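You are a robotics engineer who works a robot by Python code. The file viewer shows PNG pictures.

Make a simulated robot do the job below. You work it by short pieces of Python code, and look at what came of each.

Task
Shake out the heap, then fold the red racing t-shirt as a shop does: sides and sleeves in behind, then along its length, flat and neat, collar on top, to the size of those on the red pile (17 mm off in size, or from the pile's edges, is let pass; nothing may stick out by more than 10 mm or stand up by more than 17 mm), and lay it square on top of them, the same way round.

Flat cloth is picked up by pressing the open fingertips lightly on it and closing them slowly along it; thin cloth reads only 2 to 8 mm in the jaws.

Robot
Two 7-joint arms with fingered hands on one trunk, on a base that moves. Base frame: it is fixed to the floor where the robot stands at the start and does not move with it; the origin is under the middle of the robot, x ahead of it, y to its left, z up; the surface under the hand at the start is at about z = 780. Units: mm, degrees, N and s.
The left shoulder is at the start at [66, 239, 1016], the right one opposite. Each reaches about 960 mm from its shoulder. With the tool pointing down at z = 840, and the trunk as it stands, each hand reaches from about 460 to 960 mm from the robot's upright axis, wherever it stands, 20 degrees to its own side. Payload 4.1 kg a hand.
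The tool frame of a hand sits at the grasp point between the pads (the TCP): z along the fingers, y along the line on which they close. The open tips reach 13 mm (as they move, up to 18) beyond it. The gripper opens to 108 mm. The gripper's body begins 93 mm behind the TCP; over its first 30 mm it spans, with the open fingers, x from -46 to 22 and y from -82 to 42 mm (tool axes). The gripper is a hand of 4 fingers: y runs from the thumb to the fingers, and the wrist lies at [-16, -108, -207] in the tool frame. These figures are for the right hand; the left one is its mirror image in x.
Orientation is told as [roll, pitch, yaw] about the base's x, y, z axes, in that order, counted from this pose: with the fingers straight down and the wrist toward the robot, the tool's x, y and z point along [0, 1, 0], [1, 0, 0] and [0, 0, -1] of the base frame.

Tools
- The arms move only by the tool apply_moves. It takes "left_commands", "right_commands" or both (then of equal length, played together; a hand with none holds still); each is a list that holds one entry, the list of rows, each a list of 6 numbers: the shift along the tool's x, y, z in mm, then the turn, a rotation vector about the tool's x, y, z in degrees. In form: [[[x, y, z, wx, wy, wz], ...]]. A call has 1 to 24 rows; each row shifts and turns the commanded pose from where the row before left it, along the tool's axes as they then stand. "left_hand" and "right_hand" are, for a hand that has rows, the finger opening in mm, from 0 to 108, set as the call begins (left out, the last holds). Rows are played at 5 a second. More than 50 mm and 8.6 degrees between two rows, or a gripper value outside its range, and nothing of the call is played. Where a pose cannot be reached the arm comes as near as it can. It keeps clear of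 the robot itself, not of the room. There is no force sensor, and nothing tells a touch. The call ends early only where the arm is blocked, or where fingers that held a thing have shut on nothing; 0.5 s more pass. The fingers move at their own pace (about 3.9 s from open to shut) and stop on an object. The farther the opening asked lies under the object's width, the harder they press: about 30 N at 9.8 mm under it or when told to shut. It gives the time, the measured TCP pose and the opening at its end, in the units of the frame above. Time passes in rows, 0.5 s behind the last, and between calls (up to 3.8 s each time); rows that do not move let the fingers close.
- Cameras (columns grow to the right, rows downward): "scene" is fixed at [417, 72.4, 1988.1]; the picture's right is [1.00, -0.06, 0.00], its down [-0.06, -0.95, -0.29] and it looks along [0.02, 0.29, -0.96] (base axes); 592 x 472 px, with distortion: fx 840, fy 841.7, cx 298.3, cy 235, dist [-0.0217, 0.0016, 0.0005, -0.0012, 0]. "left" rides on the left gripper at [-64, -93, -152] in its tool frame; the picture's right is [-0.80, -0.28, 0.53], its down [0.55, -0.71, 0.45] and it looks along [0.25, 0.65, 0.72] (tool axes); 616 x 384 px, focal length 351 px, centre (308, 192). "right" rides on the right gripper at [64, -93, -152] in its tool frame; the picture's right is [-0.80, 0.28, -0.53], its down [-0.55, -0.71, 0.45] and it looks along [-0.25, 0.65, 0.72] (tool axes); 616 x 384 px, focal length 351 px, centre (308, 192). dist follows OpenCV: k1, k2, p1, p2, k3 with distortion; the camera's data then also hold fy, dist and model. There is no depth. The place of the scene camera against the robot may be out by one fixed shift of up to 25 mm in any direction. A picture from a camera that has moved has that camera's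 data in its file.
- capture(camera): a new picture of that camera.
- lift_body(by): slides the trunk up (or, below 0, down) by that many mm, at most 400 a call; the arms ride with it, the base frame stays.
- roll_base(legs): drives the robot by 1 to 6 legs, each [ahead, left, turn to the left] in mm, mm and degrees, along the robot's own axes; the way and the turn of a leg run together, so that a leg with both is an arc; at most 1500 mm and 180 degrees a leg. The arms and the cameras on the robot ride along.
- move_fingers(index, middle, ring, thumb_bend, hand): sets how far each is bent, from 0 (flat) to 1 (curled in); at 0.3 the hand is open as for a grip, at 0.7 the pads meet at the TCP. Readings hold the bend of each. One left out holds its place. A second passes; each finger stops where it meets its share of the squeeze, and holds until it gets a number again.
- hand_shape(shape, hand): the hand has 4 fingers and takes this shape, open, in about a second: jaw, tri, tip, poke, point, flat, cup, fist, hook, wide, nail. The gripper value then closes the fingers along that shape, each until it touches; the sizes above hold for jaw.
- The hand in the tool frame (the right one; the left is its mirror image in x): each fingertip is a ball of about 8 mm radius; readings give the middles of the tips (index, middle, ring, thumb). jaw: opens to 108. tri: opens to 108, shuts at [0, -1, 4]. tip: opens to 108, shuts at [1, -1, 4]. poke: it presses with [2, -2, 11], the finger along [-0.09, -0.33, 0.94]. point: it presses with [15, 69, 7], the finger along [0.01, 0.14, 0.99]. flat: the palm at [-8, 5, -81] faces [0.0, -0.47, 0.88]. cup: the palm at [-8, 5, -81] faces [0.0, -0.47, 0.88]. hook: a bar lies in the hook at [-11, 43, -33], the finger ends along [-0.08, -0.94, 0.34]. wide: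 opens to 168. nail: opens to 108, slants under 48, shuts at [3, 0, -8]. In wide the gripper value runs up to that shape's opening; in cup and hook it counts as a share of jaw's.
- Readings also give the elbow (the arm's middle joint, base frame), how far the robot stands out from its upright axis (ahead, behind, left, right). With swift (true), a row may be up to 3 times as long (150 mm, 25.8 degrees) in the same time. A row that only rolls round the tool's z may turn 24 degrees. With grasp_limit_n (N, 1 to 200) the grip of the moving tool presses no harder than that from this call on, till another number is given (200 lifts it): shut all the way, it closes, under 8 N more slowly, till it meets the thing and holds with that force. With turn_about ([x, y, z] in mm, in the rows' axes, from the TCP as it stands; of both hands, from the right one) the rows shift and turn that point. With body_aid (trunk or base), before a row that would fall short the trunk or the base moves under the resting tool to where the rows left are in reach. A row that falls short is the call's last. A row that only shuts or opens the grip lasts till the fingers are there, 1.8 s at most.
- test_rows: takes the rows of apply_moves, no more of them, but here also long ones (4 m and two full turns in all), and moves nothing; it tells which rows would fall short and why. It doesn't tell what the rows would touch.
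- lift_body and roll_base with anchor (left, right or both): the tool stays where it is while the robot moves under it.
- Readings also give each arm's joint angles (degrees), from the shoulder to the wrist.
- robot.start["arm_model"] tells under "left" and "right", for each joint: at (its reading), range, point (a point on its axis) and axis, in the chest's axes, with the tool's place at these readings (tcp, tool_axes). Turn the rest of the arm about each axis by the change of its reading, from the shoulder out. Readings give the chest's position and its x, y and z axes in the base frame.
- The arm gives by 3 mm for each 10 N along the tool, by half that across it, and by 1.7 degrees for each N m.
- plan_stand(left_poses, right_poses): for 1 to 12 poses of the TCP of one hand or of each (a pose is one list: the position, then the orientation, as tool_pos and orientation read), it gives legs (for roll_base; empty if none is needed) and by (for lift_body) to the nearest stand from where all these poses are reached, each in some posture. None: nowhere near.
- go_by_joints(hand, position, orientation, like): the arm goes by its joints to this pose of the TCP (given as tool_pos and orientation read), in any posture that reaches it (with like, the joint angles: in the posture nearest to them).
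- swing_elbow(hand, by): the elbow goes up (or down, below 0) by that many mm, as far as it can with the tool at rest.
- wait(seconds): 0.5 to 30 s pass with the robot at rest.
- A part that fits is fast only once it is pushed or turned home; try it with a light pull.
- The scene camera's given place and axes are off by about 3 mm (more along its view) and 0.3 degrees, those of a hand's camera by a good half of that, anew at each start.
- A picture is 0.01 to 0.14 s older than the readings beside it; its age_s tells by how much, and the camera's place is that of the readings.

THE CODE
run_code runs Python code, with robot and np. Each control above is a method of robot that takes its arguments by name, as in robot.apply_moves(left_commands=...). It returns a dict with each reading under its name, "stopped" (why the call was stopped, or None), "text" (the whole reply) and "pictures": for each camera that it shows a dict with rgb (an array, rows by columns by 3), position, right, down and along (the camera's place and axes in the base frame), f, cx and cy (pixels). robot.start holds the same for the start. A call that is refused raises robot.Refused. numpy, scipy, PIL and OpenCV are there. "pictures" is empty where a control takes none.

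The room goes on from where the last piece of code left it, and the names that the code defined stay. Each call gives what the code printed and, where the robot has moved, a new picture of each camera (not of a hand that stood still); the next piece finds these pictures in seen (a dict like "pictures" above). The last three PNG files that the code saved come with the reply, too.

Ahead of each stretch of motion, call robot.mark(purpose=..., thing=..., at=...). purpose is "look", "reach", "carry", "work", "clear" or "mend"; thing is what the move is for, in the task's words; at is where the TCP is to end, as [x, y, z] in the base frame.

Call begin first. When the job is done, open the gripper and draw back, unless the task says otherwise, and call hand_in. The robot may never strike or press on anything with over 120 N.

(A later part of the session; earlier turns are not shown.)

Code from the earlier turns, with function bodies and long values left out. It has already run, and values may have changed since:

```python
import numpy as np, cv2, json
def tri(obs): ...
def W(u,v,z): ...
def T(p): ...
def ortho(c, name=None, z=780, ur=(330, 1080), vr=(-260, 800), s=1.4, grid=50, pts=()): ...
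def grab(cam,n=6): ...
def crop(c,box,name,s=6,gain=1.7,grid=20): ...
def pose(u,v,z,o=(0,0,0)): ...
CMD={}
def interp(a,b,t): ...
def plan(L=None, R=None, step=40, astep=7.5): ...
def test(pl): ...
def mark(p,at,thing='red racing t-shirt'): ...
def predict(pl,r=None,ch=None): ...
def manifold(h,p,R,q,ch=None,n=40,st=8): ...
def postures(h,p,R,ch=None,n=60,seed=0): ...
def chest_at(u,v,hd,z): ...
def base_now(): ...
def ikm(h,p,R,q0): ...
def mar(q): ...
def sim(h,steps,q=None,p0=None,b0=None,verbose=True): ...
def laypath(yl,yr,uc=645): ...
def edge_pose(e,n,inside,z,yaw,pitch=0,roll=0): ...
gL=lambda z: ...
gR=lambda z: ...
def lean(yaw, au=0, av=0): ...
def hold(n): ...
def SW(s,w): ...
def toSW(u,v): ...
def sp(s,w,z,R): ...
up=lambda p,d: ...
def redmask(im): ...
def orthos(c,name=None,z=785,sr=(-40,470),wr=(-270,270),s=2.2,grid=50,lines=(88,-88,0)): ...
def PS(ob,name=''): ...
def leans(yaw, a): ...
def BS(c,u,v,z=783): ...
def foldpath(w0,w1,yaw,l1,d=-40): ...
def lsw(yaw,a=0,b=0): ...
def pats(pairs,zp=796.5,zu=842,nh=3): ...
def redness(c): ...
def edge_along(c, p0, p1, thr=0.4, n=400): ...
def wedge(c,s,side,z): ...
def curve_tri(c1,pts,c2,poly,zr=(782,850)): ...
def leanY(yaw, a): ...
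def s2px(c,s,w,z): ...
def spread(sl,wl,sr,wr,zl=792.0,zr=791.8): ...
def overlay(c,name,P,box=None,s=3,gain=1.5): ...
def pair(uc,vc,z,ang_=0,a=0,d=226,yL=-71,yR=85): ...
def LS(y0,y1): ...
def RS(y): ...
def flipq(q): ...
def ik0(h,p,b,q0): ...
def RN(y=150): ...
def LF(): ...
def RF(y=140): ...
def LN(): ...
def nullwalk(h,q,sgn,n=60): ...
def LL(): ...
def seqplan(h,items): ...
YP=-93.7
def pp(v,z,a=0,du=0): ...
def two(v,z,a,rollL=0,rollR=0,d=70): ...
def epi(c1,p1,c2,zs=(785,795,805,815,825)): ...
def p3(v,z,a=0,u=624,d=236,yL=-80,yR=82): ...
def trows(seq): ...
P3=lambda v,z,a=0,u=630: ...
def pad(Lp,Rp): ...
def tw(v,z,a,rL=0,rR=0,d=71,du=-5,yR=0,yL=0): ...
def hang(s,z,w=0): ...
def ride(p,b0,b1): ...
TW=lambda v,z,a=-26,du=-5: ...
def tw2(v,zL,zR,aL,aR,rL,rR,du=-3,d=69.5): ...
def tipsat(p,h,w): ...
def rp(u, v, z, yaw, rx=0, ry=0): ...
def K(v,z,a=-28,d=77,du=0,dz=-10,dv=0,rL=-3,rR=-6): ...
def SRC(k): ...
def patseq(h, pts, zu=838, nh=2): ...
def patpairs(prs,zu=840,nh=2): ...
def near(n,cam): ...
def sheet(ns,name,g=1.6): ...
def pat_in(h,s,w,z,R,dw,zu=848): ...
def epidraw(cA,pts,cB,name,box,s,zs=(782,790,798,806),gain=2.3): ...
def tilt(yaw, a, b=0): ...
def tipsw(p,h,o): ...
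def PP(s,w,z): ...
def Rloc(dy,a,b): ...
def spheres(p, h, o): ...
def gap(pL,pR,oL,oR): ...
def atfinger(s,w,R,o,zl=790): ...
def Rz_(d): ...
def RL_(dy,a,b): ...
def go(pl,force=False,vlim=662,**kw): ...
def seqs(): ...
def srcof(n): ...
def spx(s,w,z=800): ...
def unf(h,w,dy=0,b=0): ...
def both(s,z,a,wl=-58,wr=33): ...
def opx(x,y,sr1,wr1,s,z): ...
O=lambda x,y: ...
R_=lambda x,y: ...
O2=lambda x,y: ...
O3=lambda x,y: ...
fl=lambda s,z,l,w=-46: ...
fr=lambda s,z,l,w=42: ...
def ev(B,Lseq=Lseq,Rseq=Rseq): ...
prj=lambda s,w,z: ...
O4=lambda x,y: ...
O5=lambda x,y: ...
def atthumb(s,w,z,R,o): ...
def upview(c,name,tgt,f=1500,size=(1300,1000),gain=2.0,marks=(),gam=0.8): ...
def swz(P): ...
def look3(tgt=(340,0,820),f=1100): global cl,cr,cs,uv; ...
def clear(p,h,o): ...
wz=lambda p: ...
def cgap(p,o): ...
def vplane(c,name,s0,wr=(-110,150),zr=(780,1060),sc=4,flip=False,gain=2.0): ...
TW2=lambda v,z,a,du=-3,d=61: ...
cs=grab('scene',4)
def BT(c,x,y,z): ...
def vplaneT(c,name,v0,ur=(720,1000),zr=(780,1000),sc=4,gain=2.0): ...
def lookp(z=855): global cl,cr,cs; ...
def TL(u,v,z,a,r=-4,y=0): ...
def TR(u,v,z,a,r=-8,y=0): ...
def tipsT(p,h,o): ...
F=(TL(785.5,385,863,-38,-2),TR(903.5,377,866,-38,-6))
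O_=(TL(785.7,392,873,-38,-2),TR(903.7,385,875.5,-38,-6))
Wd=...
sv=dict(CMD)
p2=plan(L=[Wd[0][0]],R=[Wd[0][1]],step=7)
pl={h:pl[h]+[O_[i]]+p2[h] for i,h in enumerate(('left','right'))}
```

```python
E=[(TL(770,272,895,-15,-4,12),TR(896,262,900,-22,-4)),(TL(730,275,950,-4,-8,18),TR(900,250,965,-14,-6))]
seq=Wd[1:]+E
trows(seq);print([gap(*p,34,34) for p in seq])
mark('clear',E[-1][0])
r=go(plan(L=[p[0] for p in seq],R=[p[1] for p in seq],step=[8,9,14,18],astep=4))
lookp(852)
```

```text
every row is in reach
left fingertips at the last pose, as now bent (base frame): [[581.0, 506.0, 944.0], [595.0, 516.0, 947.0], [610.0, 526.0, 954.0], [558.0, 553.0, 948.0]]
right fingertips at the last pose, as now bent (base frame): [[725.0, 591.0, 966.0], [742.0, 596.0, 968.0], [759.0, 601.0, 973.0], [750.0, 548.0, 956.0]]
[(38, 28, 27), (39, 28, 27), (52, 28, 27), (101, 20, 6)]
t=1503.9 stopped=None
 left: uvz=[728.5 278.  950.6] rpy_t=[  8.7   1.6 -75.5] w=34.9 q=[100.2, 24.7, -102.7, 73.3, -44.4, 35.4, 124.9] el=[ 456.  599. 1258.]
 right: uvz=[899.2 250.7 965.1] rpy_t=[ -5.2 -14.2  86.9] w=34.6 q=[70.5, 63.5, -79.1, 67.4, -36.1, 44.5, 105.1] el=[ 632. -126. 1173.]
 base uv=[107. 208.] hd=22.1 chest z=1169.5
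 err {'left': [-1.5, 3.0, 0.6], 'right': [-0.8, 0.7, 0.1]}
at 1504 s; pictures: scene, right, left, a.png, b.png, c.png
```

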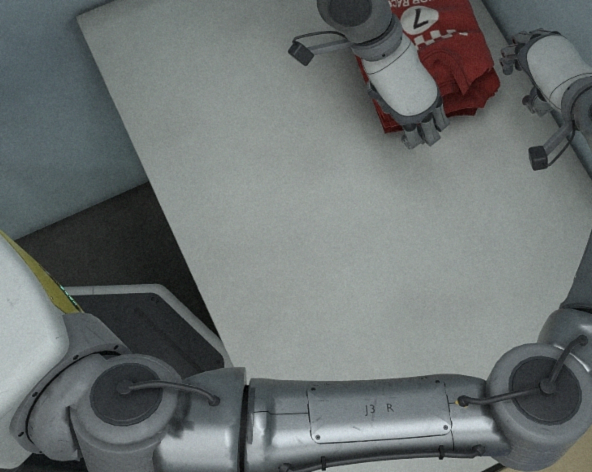

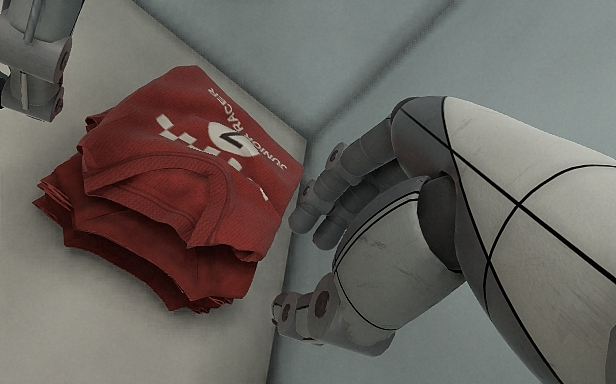

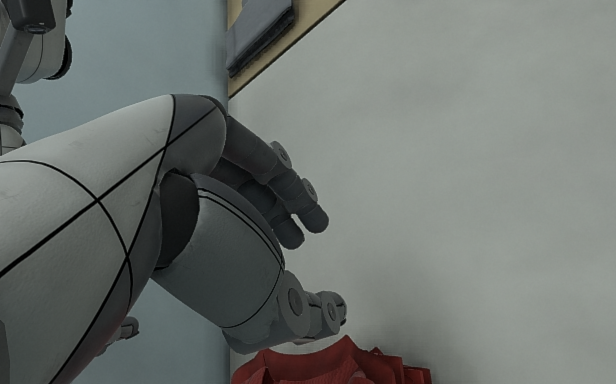

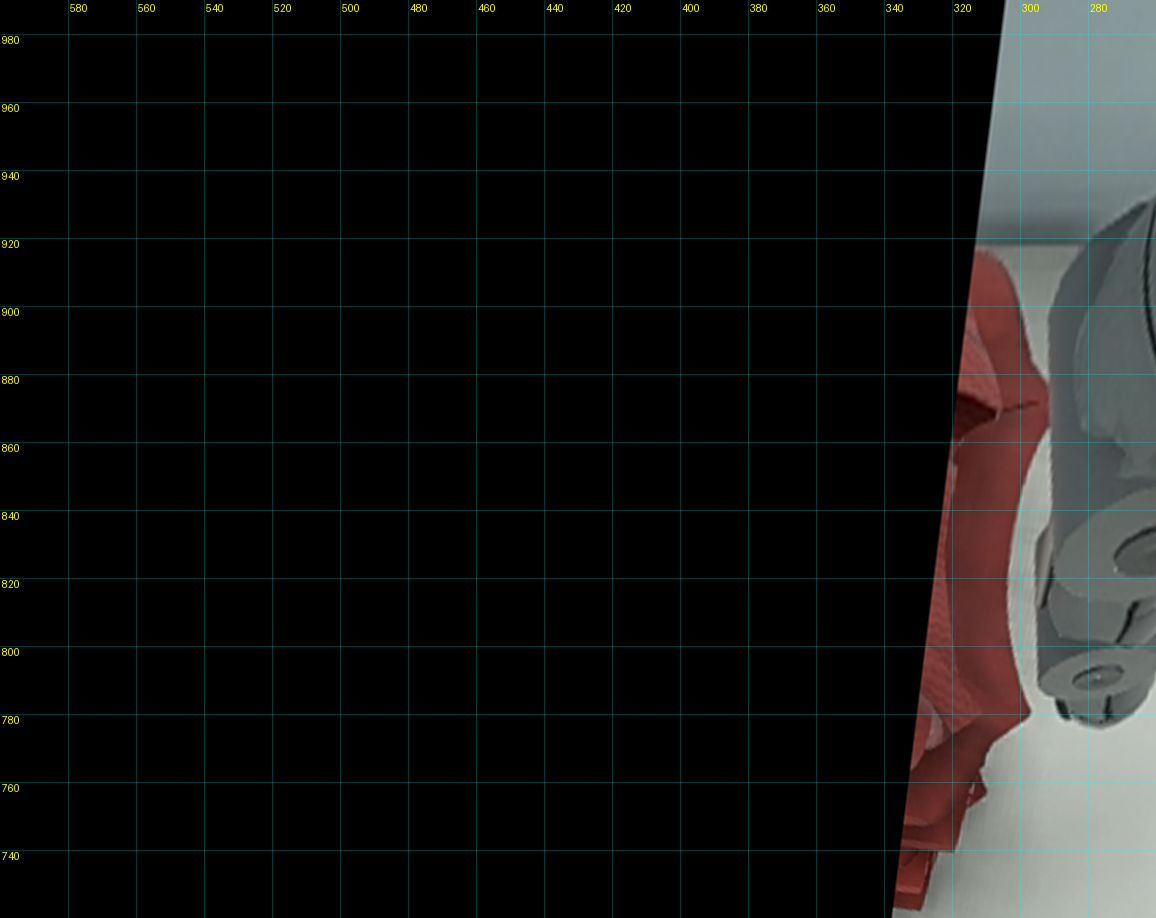

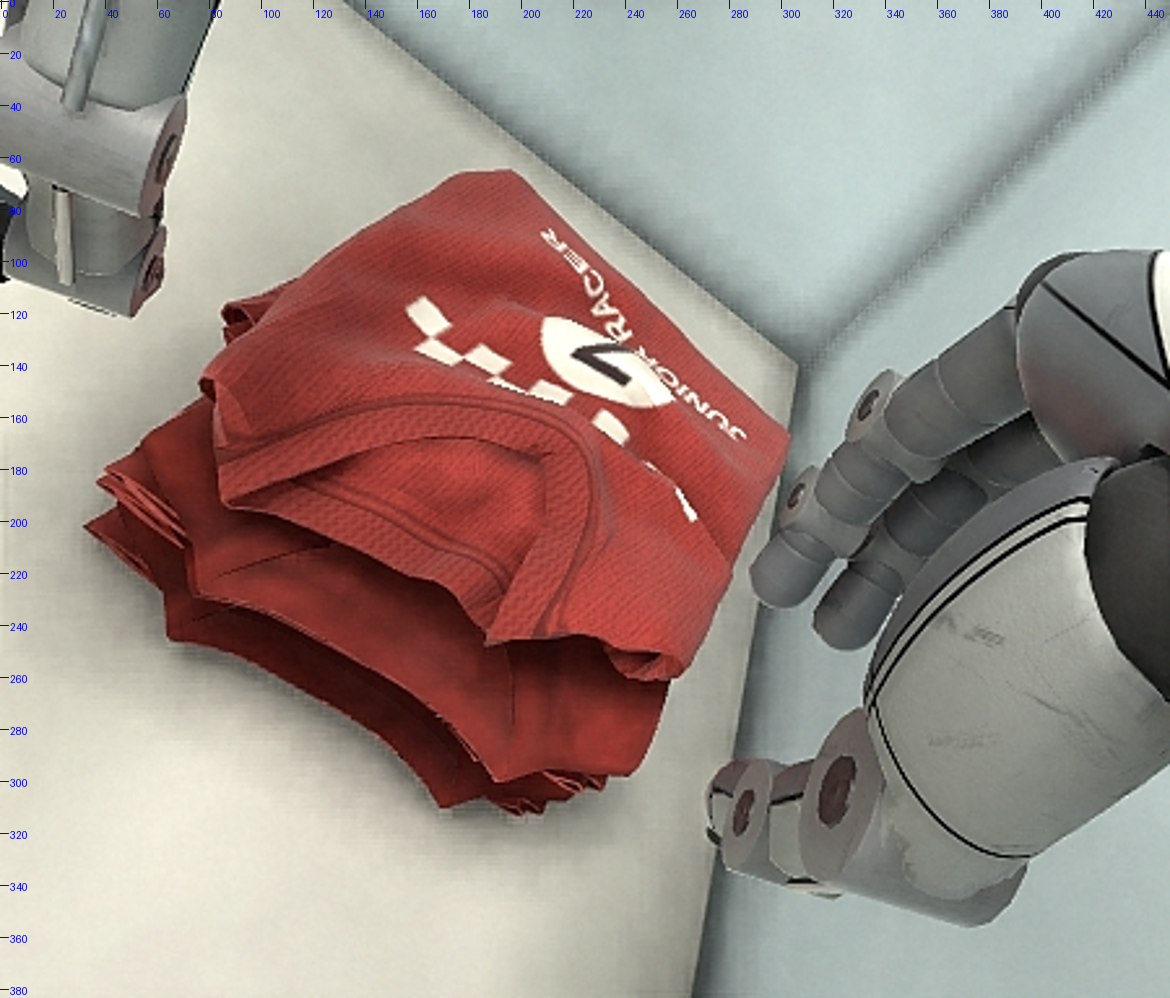

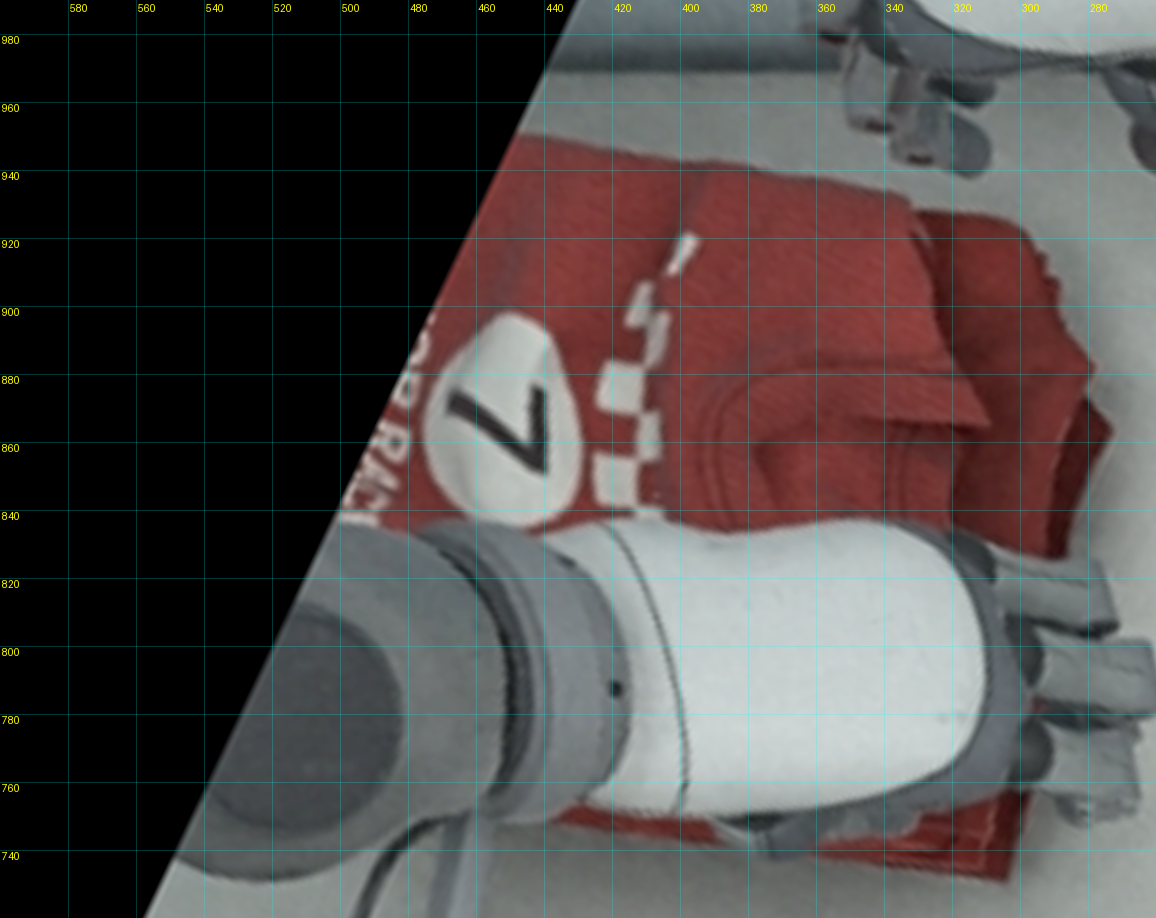

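```python
cr=grab('right',8);cs=grab('scene',10);cl=grab('left',4)
crop(cr,(20,50,320,330),'a.png',s=4.2,gain=1.7,grid=10)
crop(cs,(380,0,520,135),'b.png',s=8,gain=1.9,grid=10)
crop(cl,(220,320,450,384),'c.png',s=5,gain=2.2,grid=10)
print(T(cr['position']),T(cl['position']))
```

```text
[ 813.87265832  129.22780676 1083.5       ] [ 622.54427744  341.99345407 1093.5       ]
at 1504 s; pictures: a.png, b.png, c.png
```

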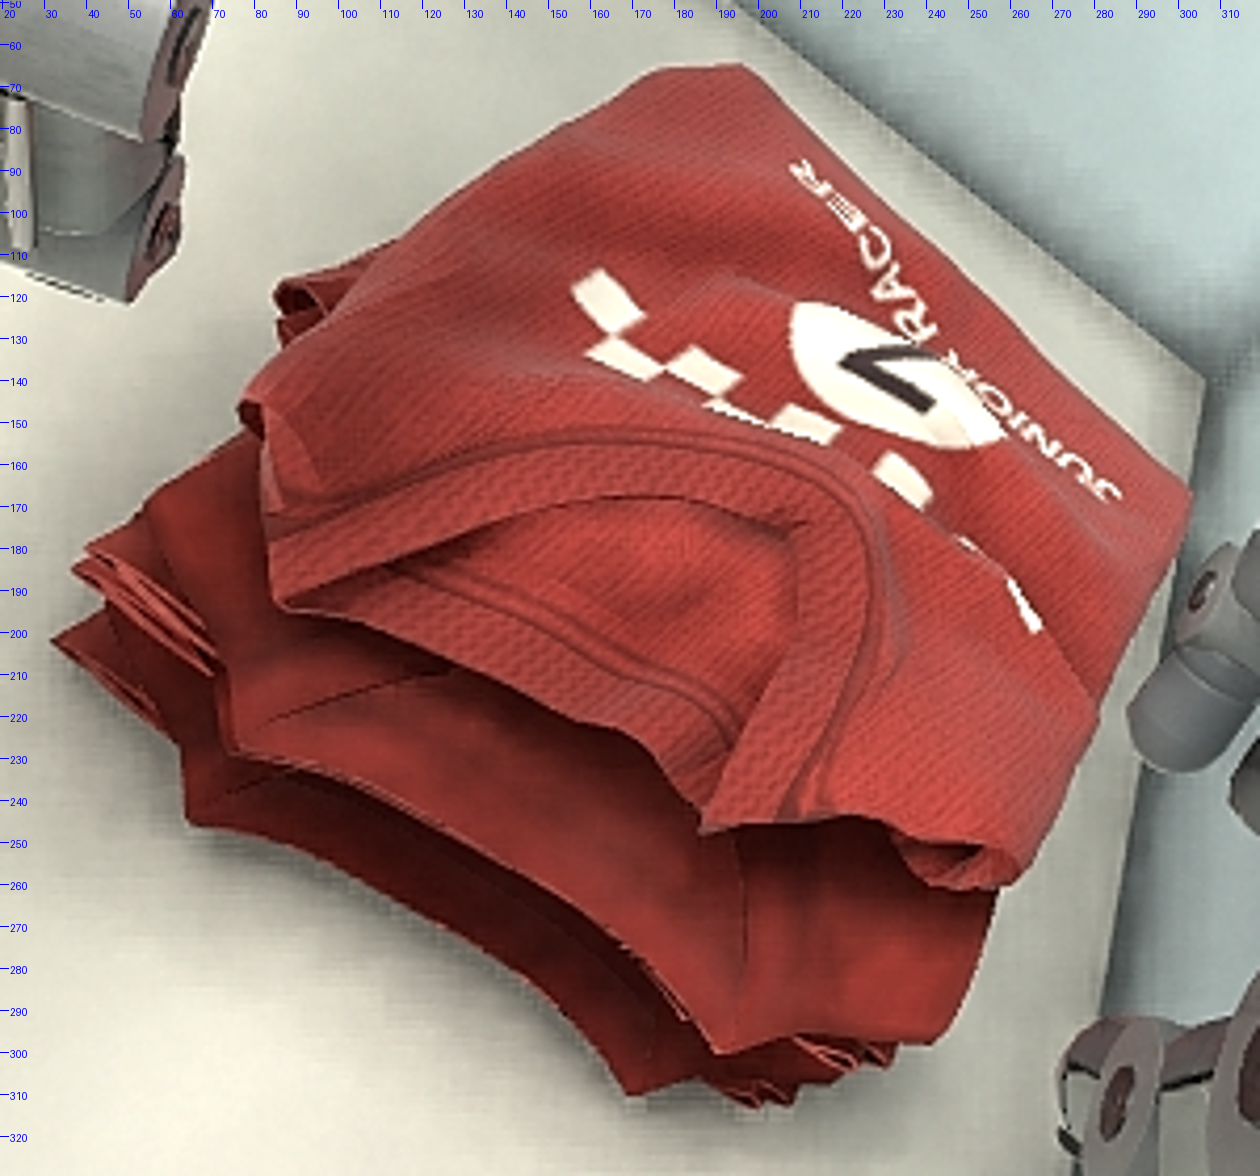

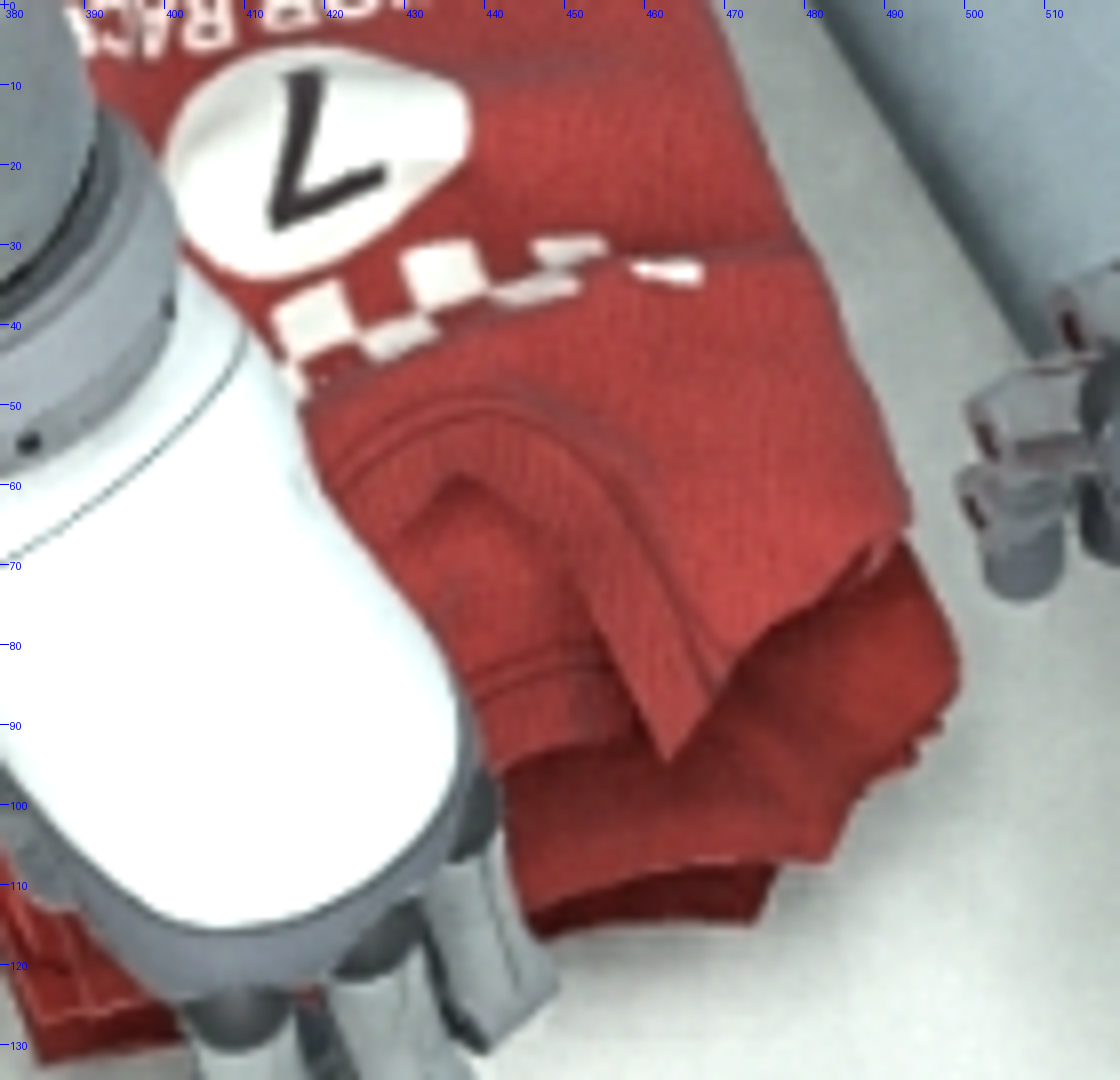

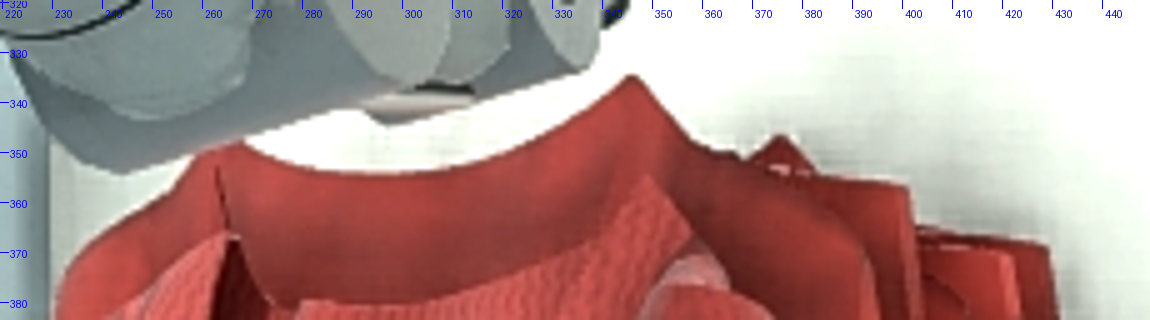

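```python
def PT(ob,name=''):
    X,e=tri(ob);print(name,T(X).round(1),np.round(e,1).tolist());return T(X)
PT([(cr,186,247),(cs,463,94.5),(cl,265.5,366)],'far tip')
PT([(cr,84.5,193),(cl,349,354.5)],'near tip')
PT([(cr,191,300),(cs,482.5,107)],'pile far tip')
PT([(cr,74,228),(cl,346,334.5)],'pile near tip')
PT([(cr,169,309.5),(cs,474,114.5)],'pile bottom far tip')
PT([(cr,64,245.5),(cl,376,346.5)],'pile bottom near tip')
PT([(cr,262,258),(cs,493,64.5)],'far corner')
PT([(cr,281,219),(cs,480,31)],'far ridge')
PT([(cr,267,199),(cs,467,34)],'band end top')
PT([(cr,259,188),(cs,458.5,33)],'band end2')
PT([(cr,219,136),(cs,414,27)],'7 corner')
PT([(cr,240,146),(cs,427.5,21.3)],'7 bar end')
PT([(cr,243,133),(cs,418,8.5)],'7 foot')
PT([(cr,258.5,153),(cs,438,12)],'circle far')
PT([(cr,231.5,157),(cs,429.7,31)],'sq')
PT([(cr,241,167),(cs,438,29.5)],'sq')
PT([(cr,206.5,145.5),(cs,413.5,38.5)],'sq')
PT([(cr,219,151),(cs,421.5,34.5)],'sq')
PT([(cr,208,174),(cs,437,59.5)],'neck inner')
PT([(cr,222,164),(cs,440,49.5)],'neck outer')
for z in (850,860,870): print(z,[BT(cr,*p,z) for p in [(195,64.5),(173,66),(250,120),(303,167),(85,117),(76,146),(112,106),(150,80)]])
```

```text
far tip [862.8 306.9 858.6] [[-0.6, 0.3], [-0.0, -0.1], [-0.4, 0.2]]
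near tip [782.8 311.3 849.3] [[-1.0, 0.2], [-0.6, 0.7]]
pile far tip [889.6 284.4 834.8] [[-0.4, 0.0], [0.2, -0.2]]
pile near tip [792.  293.7 833.8] [[0.4, -0.1], [0.2, -0.2]]
pile bottom far tip [886.7 290.9 797.4] [[0.1, -0.0], [-0.0, 0.1]]
pile bottom near tip [790.5 302.5 792.3] [[-1.1, 0.2], [-0.5, 0.7]]
far corner [922.  325.9 872.2] [[-0.5, -0.2], [0.3, -0.1]]
far ridge [932.4 383.8 871.5] [[-0.5, -0.2], [0.4, -0.2]]
band end top [906.5 382.7 883.2] [[-0.4, -0.1], [0.3, -0.1]]
band end2 [895.5 389.4 883.3] [[-0.2, -0.0], [0.1, -0.1]]
7 corner [841.1 428.8 878.4] [[0.8, 0.1], [-0.3, 0.4]]
7 bar end [862.  425.8 885.1] [[0.0, 0.0], [0.0, 0.0]]
7 foot [859.8 452.  883.3] [[0.3, 0.1], [-0.1, 0.1]]
circle far [882.  431.6 888. ] [[0.4, 0.1], [-0.2, 0.2]]
sq [860.9 413.9 876.6] [[-0.1, -0.0], [0.1, -0.0]]
sq [874.  411.4 875.1] [[-0.1, -0.0], [0.1, -0.0]]
sq [836.  416.8 868.3] [[0.0, -0.0], [0.0, -0.0]]
sq [848.4 415.7 872.5] [[0.1, 0.0], [-0.0, 0.0]]
neck inner [846.7 365.  882.6] [[-1.3, -0.1], [0.5, -0.5]]
neck outer [852.  371.6 895.7] [[0.2, 0.0], [-0.0, 0.1]]
850 [[774.0, 568.0], [759.0, 531.0], [868.0, 542.0], [962.0, 529.0], [744.0, 377.0], [756.0, 345.0], [751.0, 408.0], [755.0, 478.0]]
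860 [[776.0, 549.0], [761.0, 514.0], [866.0, 524.0], [955.0, 512.0], [747.0, 367.0], [759.0, 336.0], [753.0, 396.0], [757.0, 463.0]]
870 [[778.0, 531.0], [764.0, 497.0], [863.0, 506.0], [949.0, 494.0], [750.0, 356.0], [761.0, 327.0], [756.0, 384.0], [760.0, 448.0]]
at 1504 s; pictures: none, as the robot has not moved
```

```python
RA=[TR(903,240,905,-38,-3),TR(905,248,853,-55,0)]
LA=[TL(780,390,965,-2,-8,19),TL(845,485,945,0,-8,19)]
trows(list(zip(LA,RA)))
sim('left',[(p,None) for p in LA]);sim('right',[(p,None) for p in RA])
p=RA[-1];print(T(p[0]+p[1]@np.array([64,-93,-152.])),T(p[0]+p[1]@np.array([-16,-108,-207.])),clear(p,'right',34),tipsT(p,'right',34))
```

```text
every row is in reach
left fingertips at the last pose, as now bent (base frame): [[610.0, 743.0, 941.0], [624.0, 754.0, 944.0], [638.0, 764.0, 950.0], [587.0, 790.0, 942.0]]
right fingertips at the last pose, as now bent (base frame): [[733.0, 584.0, 871.0], [750.0, 590.0, 871.0], [768.0, 593.0, 872.0], [751.0, 559.0, 831.0]]
  l [780. 390. 965.] q [ 93.  29. -98.  58. -38.  48. 108.] el [ 442.  638. 1222.] vmax 638 marg 46 err 0.0
  l [845. 485. 945.] q [ 87.  15. -99.  15. -25.  71.  85.] el [ 469.  571. 1152.] vmax 633 marg 13 err 0.0
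  r [903. 240. 905.] q [ 49.  54. -60.  56. -16.  52.  78.] el [ 607. -124. 1048.] vmax -124 marg 54 err 0.0
  r [905. 248. 853.] q [ 46.  40. -56.  33.  -3.  71.  64.] el [598. -50. 981.] vmax -50 marg 31 err 0.0
[835.13189576  72.62637658 867.54442221] [913.9971606   16.02616397 882.60051515] {22: 42, 23: 44, 24: 47, 25: 59, 26: 66, 31: 70, 32: 47, 33: 63} [[898.0, 266.0, 871.0], [917.0, 265.0, 871.0], [935.0, 261.0, 872.0], [905.0, 236.0, 831.0]]
at 1504 s; pictures: scene
```

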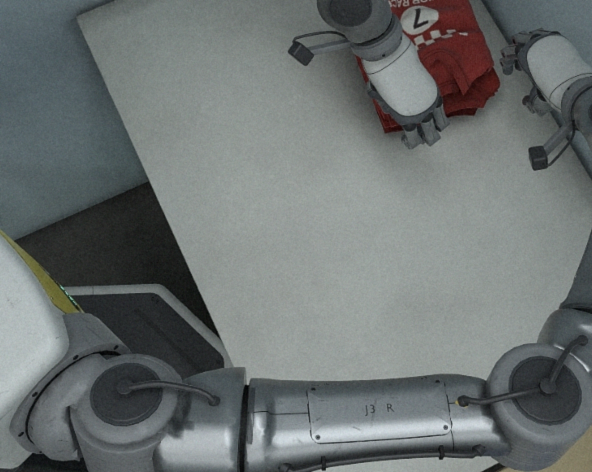

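```python
LA=[TL(775,385,965,-2,-14,19),TL(840,480,945,0,-20,19)]
RA=[TR(903,238,905,-38,-3),TR(905,246,848,-56,0)]
print(T(RA[-1][0]+RA[-1][1]@np.array([-16,-108,-207.])))
mark('reach',RA[-1])
r=go(plan(L=LA,R=RA,step=[22,18],astep=5))
cr=grab('right',8);cs=grab('scene',8);cl=grab('left',6)
def PU(u,v,z): return W(u,v,z)
mkp=[(PU(u,v,836),f'{u},{v}') for u in (780,850,920) for v in (320,380)]
uv=upview(cr,'a.png',PU(850,350,850),f=1500,size=(1400,800),gain=2.6,marks=mkp)
crop(cl,(100,0,616,384),'b.png',s=2.4,gain=1.9)
ortho(cs,'c.png',z=865,ur=(720,990),vr=(260,600),s=3.4,grid=20)
```

```text
[913.9971606   13.54489448 873.54750517]
Traceback (most recent call last):
  File "code543", line 5, in <module>
    r=go(plan(L=LA,R=RA,step=[22,18],astep=5))
  File "code428", line 11, in go
    if vm>max(vlim,v0+1): raise RuntimeError(f'elbow would reach v={vm:.0f}')
                          ^^^^^^^^^^^^^^^^^^^^^^^^^^^^^^^^^^^^^^^^^^^^^^^^^^^
RuntimeError: elbow would reach v=666
at 1504 s; pictures: scene
```

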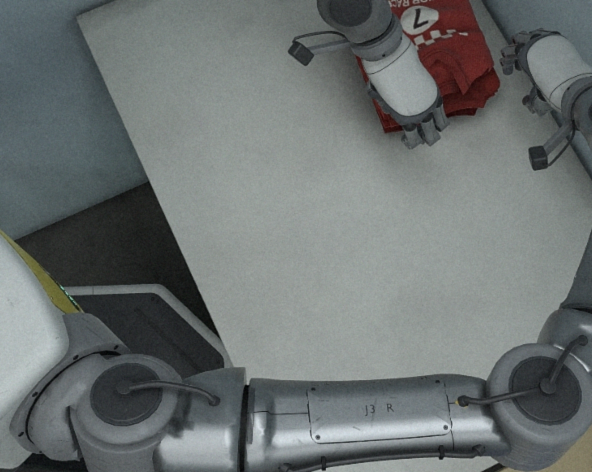

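```python
for cand in ([TL(795,375,965,-10,-8,14),TL(845,475,945,-10,-10,14)],[TL(795,375,965,-12,-6,8),TL(845,475,945,-16,-10,8)]):
    sim('left',[(p,None) for p in cand]);print()
LA=[TL(795,375,965,-10,-8,14),TL(845,475,945,-10,-10,14)]
mark('reach',RA[-1])
r=go(plan(L=LA,R=RA,step=[22,18],astep=5),vlim=645)
cr=grab('right',8);cs=grab('scene',8);cl=grab('left',6)
def PU(u,v,z): return W(u,v,z)
mkp=[(PU(u,v,836),f'{u},{v}') for u in (780,850,920) for v in (320,380)]
uv=upview(cr,'a.png',PU(850,350,850),f=1500,size=(1400,800),gain=2.6,marks=mkp)
crop(cl,(100,0,616,384),'b.png',s=2.4,gain=1.9)
ortho(cs,'c.png',z=865,ur=(720,990),vr=(260,600),s=3.4,grid=20)
```

```text
l [795. 375. 965.] q [  97.   22. -102.   50.  -39.   54.  106.] el [ 463.  588. 1234.] vmax 595 marg 45 err 0.0
  l [845. 475. 945.] q [  90.   16. -102.   23.  -33.   67.   87.] el [ 471.  570. 1179.] vmax 591 marg 21 err 0.0

  l [795. 375. 965.] q [  97.   17. -103.   42.  -38.   63.  100.] el [ 472.  562. 1227.] vmax 590 marg 40 err 0.0
  l [845. 475. 945.] q [  92.   10. -107.   12.  -34.   74.   81.] el [ 480.  531. 1172.] vmax 562 marg 10 err 0.0

t=1507.9 stopped=None
 left: uvz=[844.6 476.6 945.1] rpy_t=[ 11.7   7.8 -79. ] w=34.9 q=[91.1, 19.5, -100.3, 28.6, -35.5, 64.4, 88.6] el=[ 466.  587. 1188.]
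 right: uvz=[905.  247.1 847.9] rpy_t=[  5.4 -55.9  83.4] w=34.6 q=[44.6, 39.8, -54.7, 35.0, -2.8, 70.9, 63.1] el=[595. -57. 977.]
 base uv=[107. 208.] hd=22.1 chest z=1169.4
 err {'left': [-0.4, 1.6, 0.1], 'right': [-0.0, 1.1, -0.1]}
at 1508 s; pictures: scene, right, left, a.png, b.png, c.png
```

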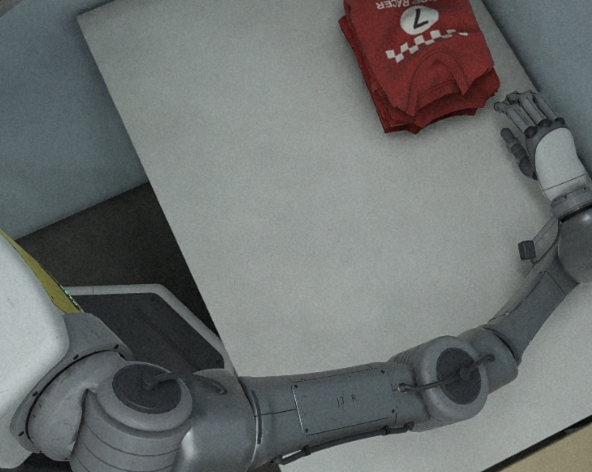

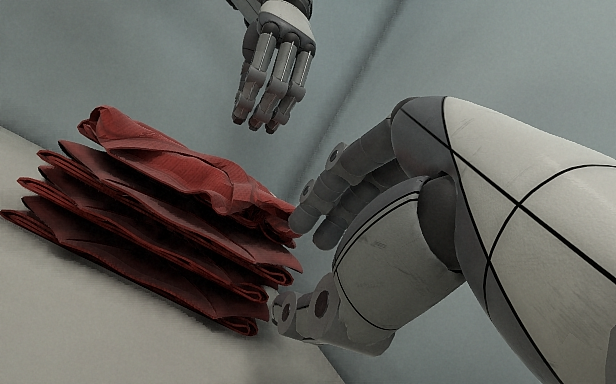

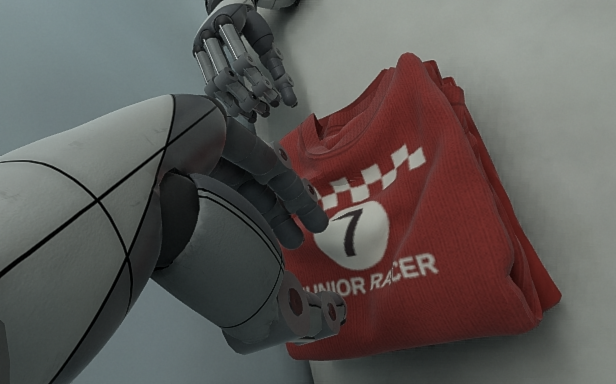

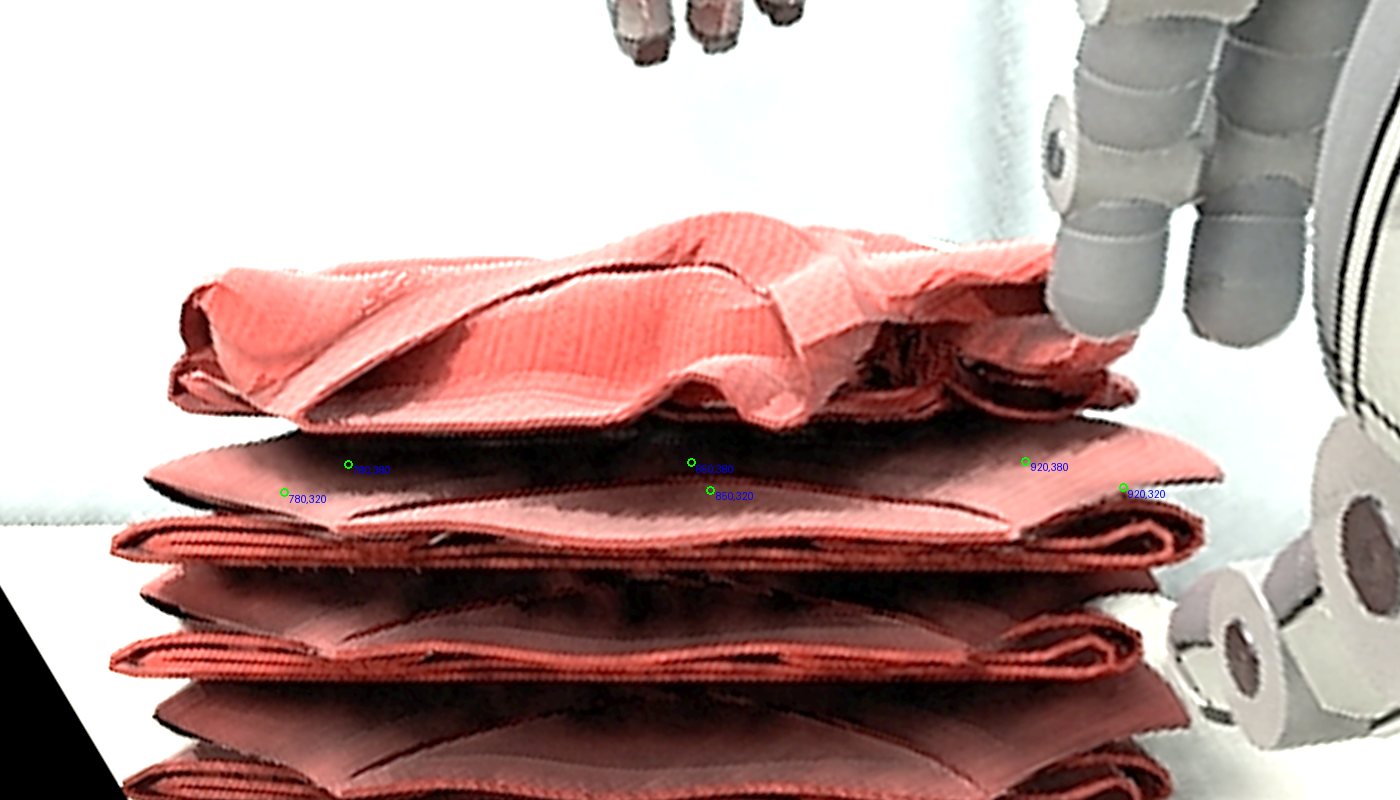

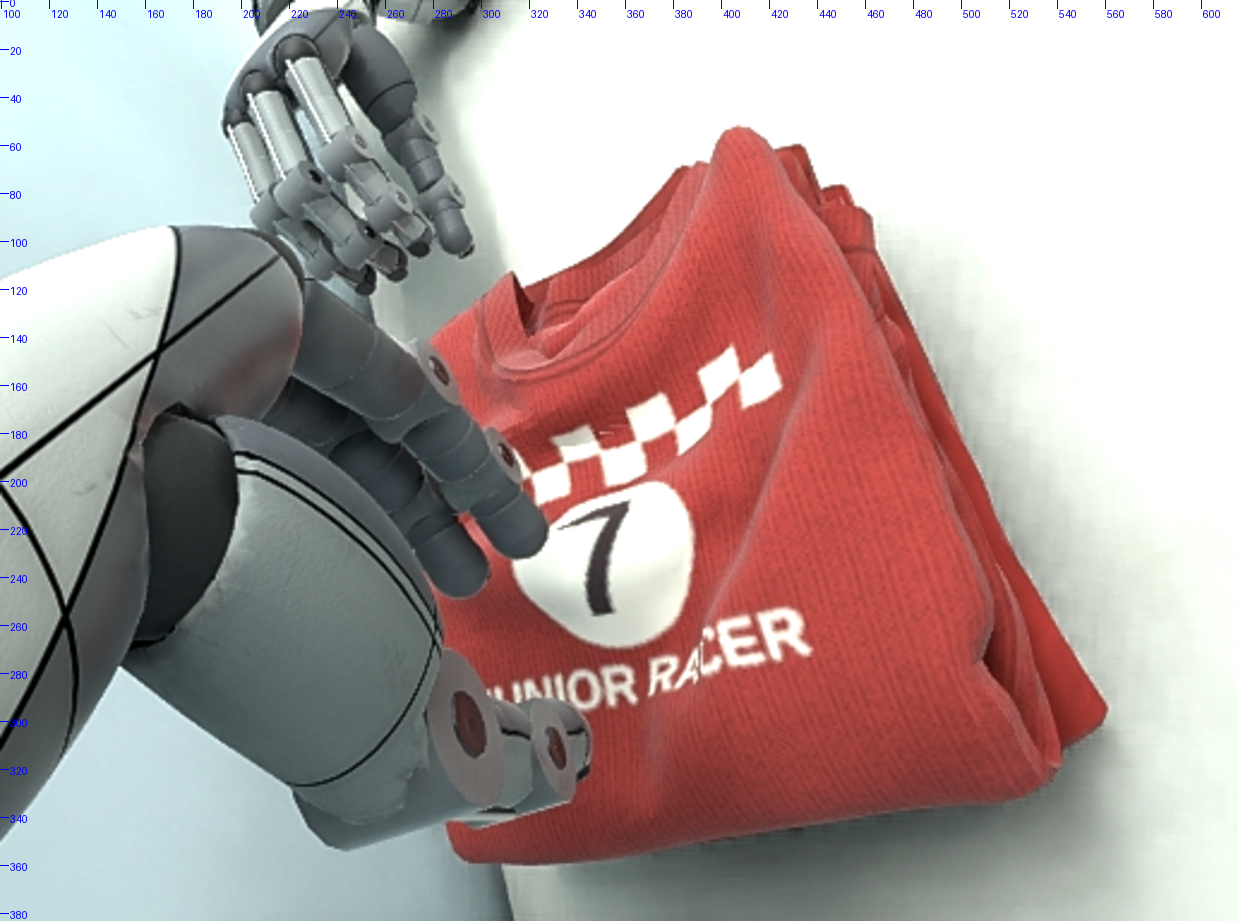

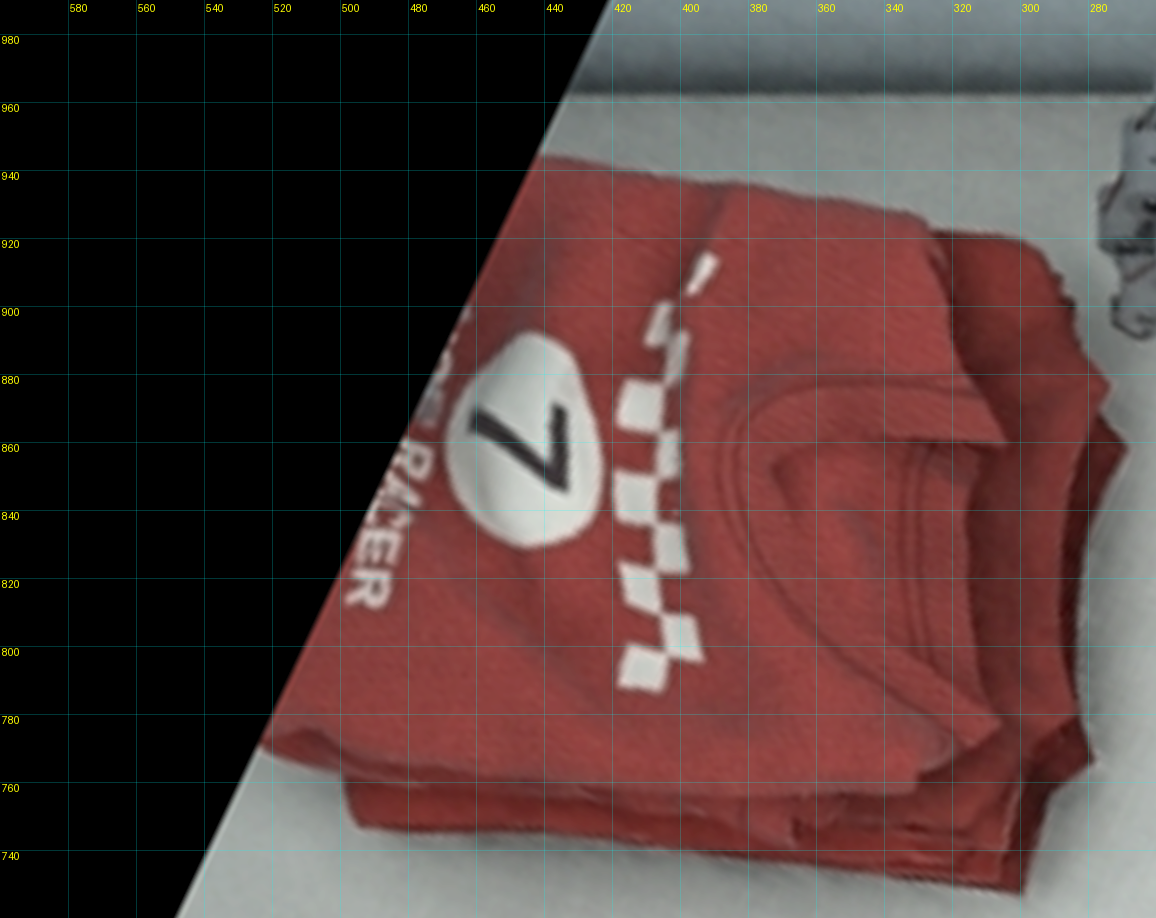

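```python
cr=grab('right',16);cl=grab('left',10);cs=grab('scene',12)
uv=upview(cr,'a.png',PU(885,350,860),f=3000,size=(1400,700),gain=3.2,gam=0.7)
print(T(cr['position']),T(cl['position']))
ortho(cl,'b.png',z=872,ur=(720,990),vr=(260,600),s=3.4,grid=20)
crop(cl,(270,40,570,370),'c.png',s=3.6,gain=2.0,grid=10)
LK1=dict(cr=cr,cl=cl,cs=cs)
```

```text
[833.65318789  71.40764895 859.6       ] [ 738.66416006  530.62996395 1092.2       ]
at 1508 s; pictures: a.png, b.png, c.png
```

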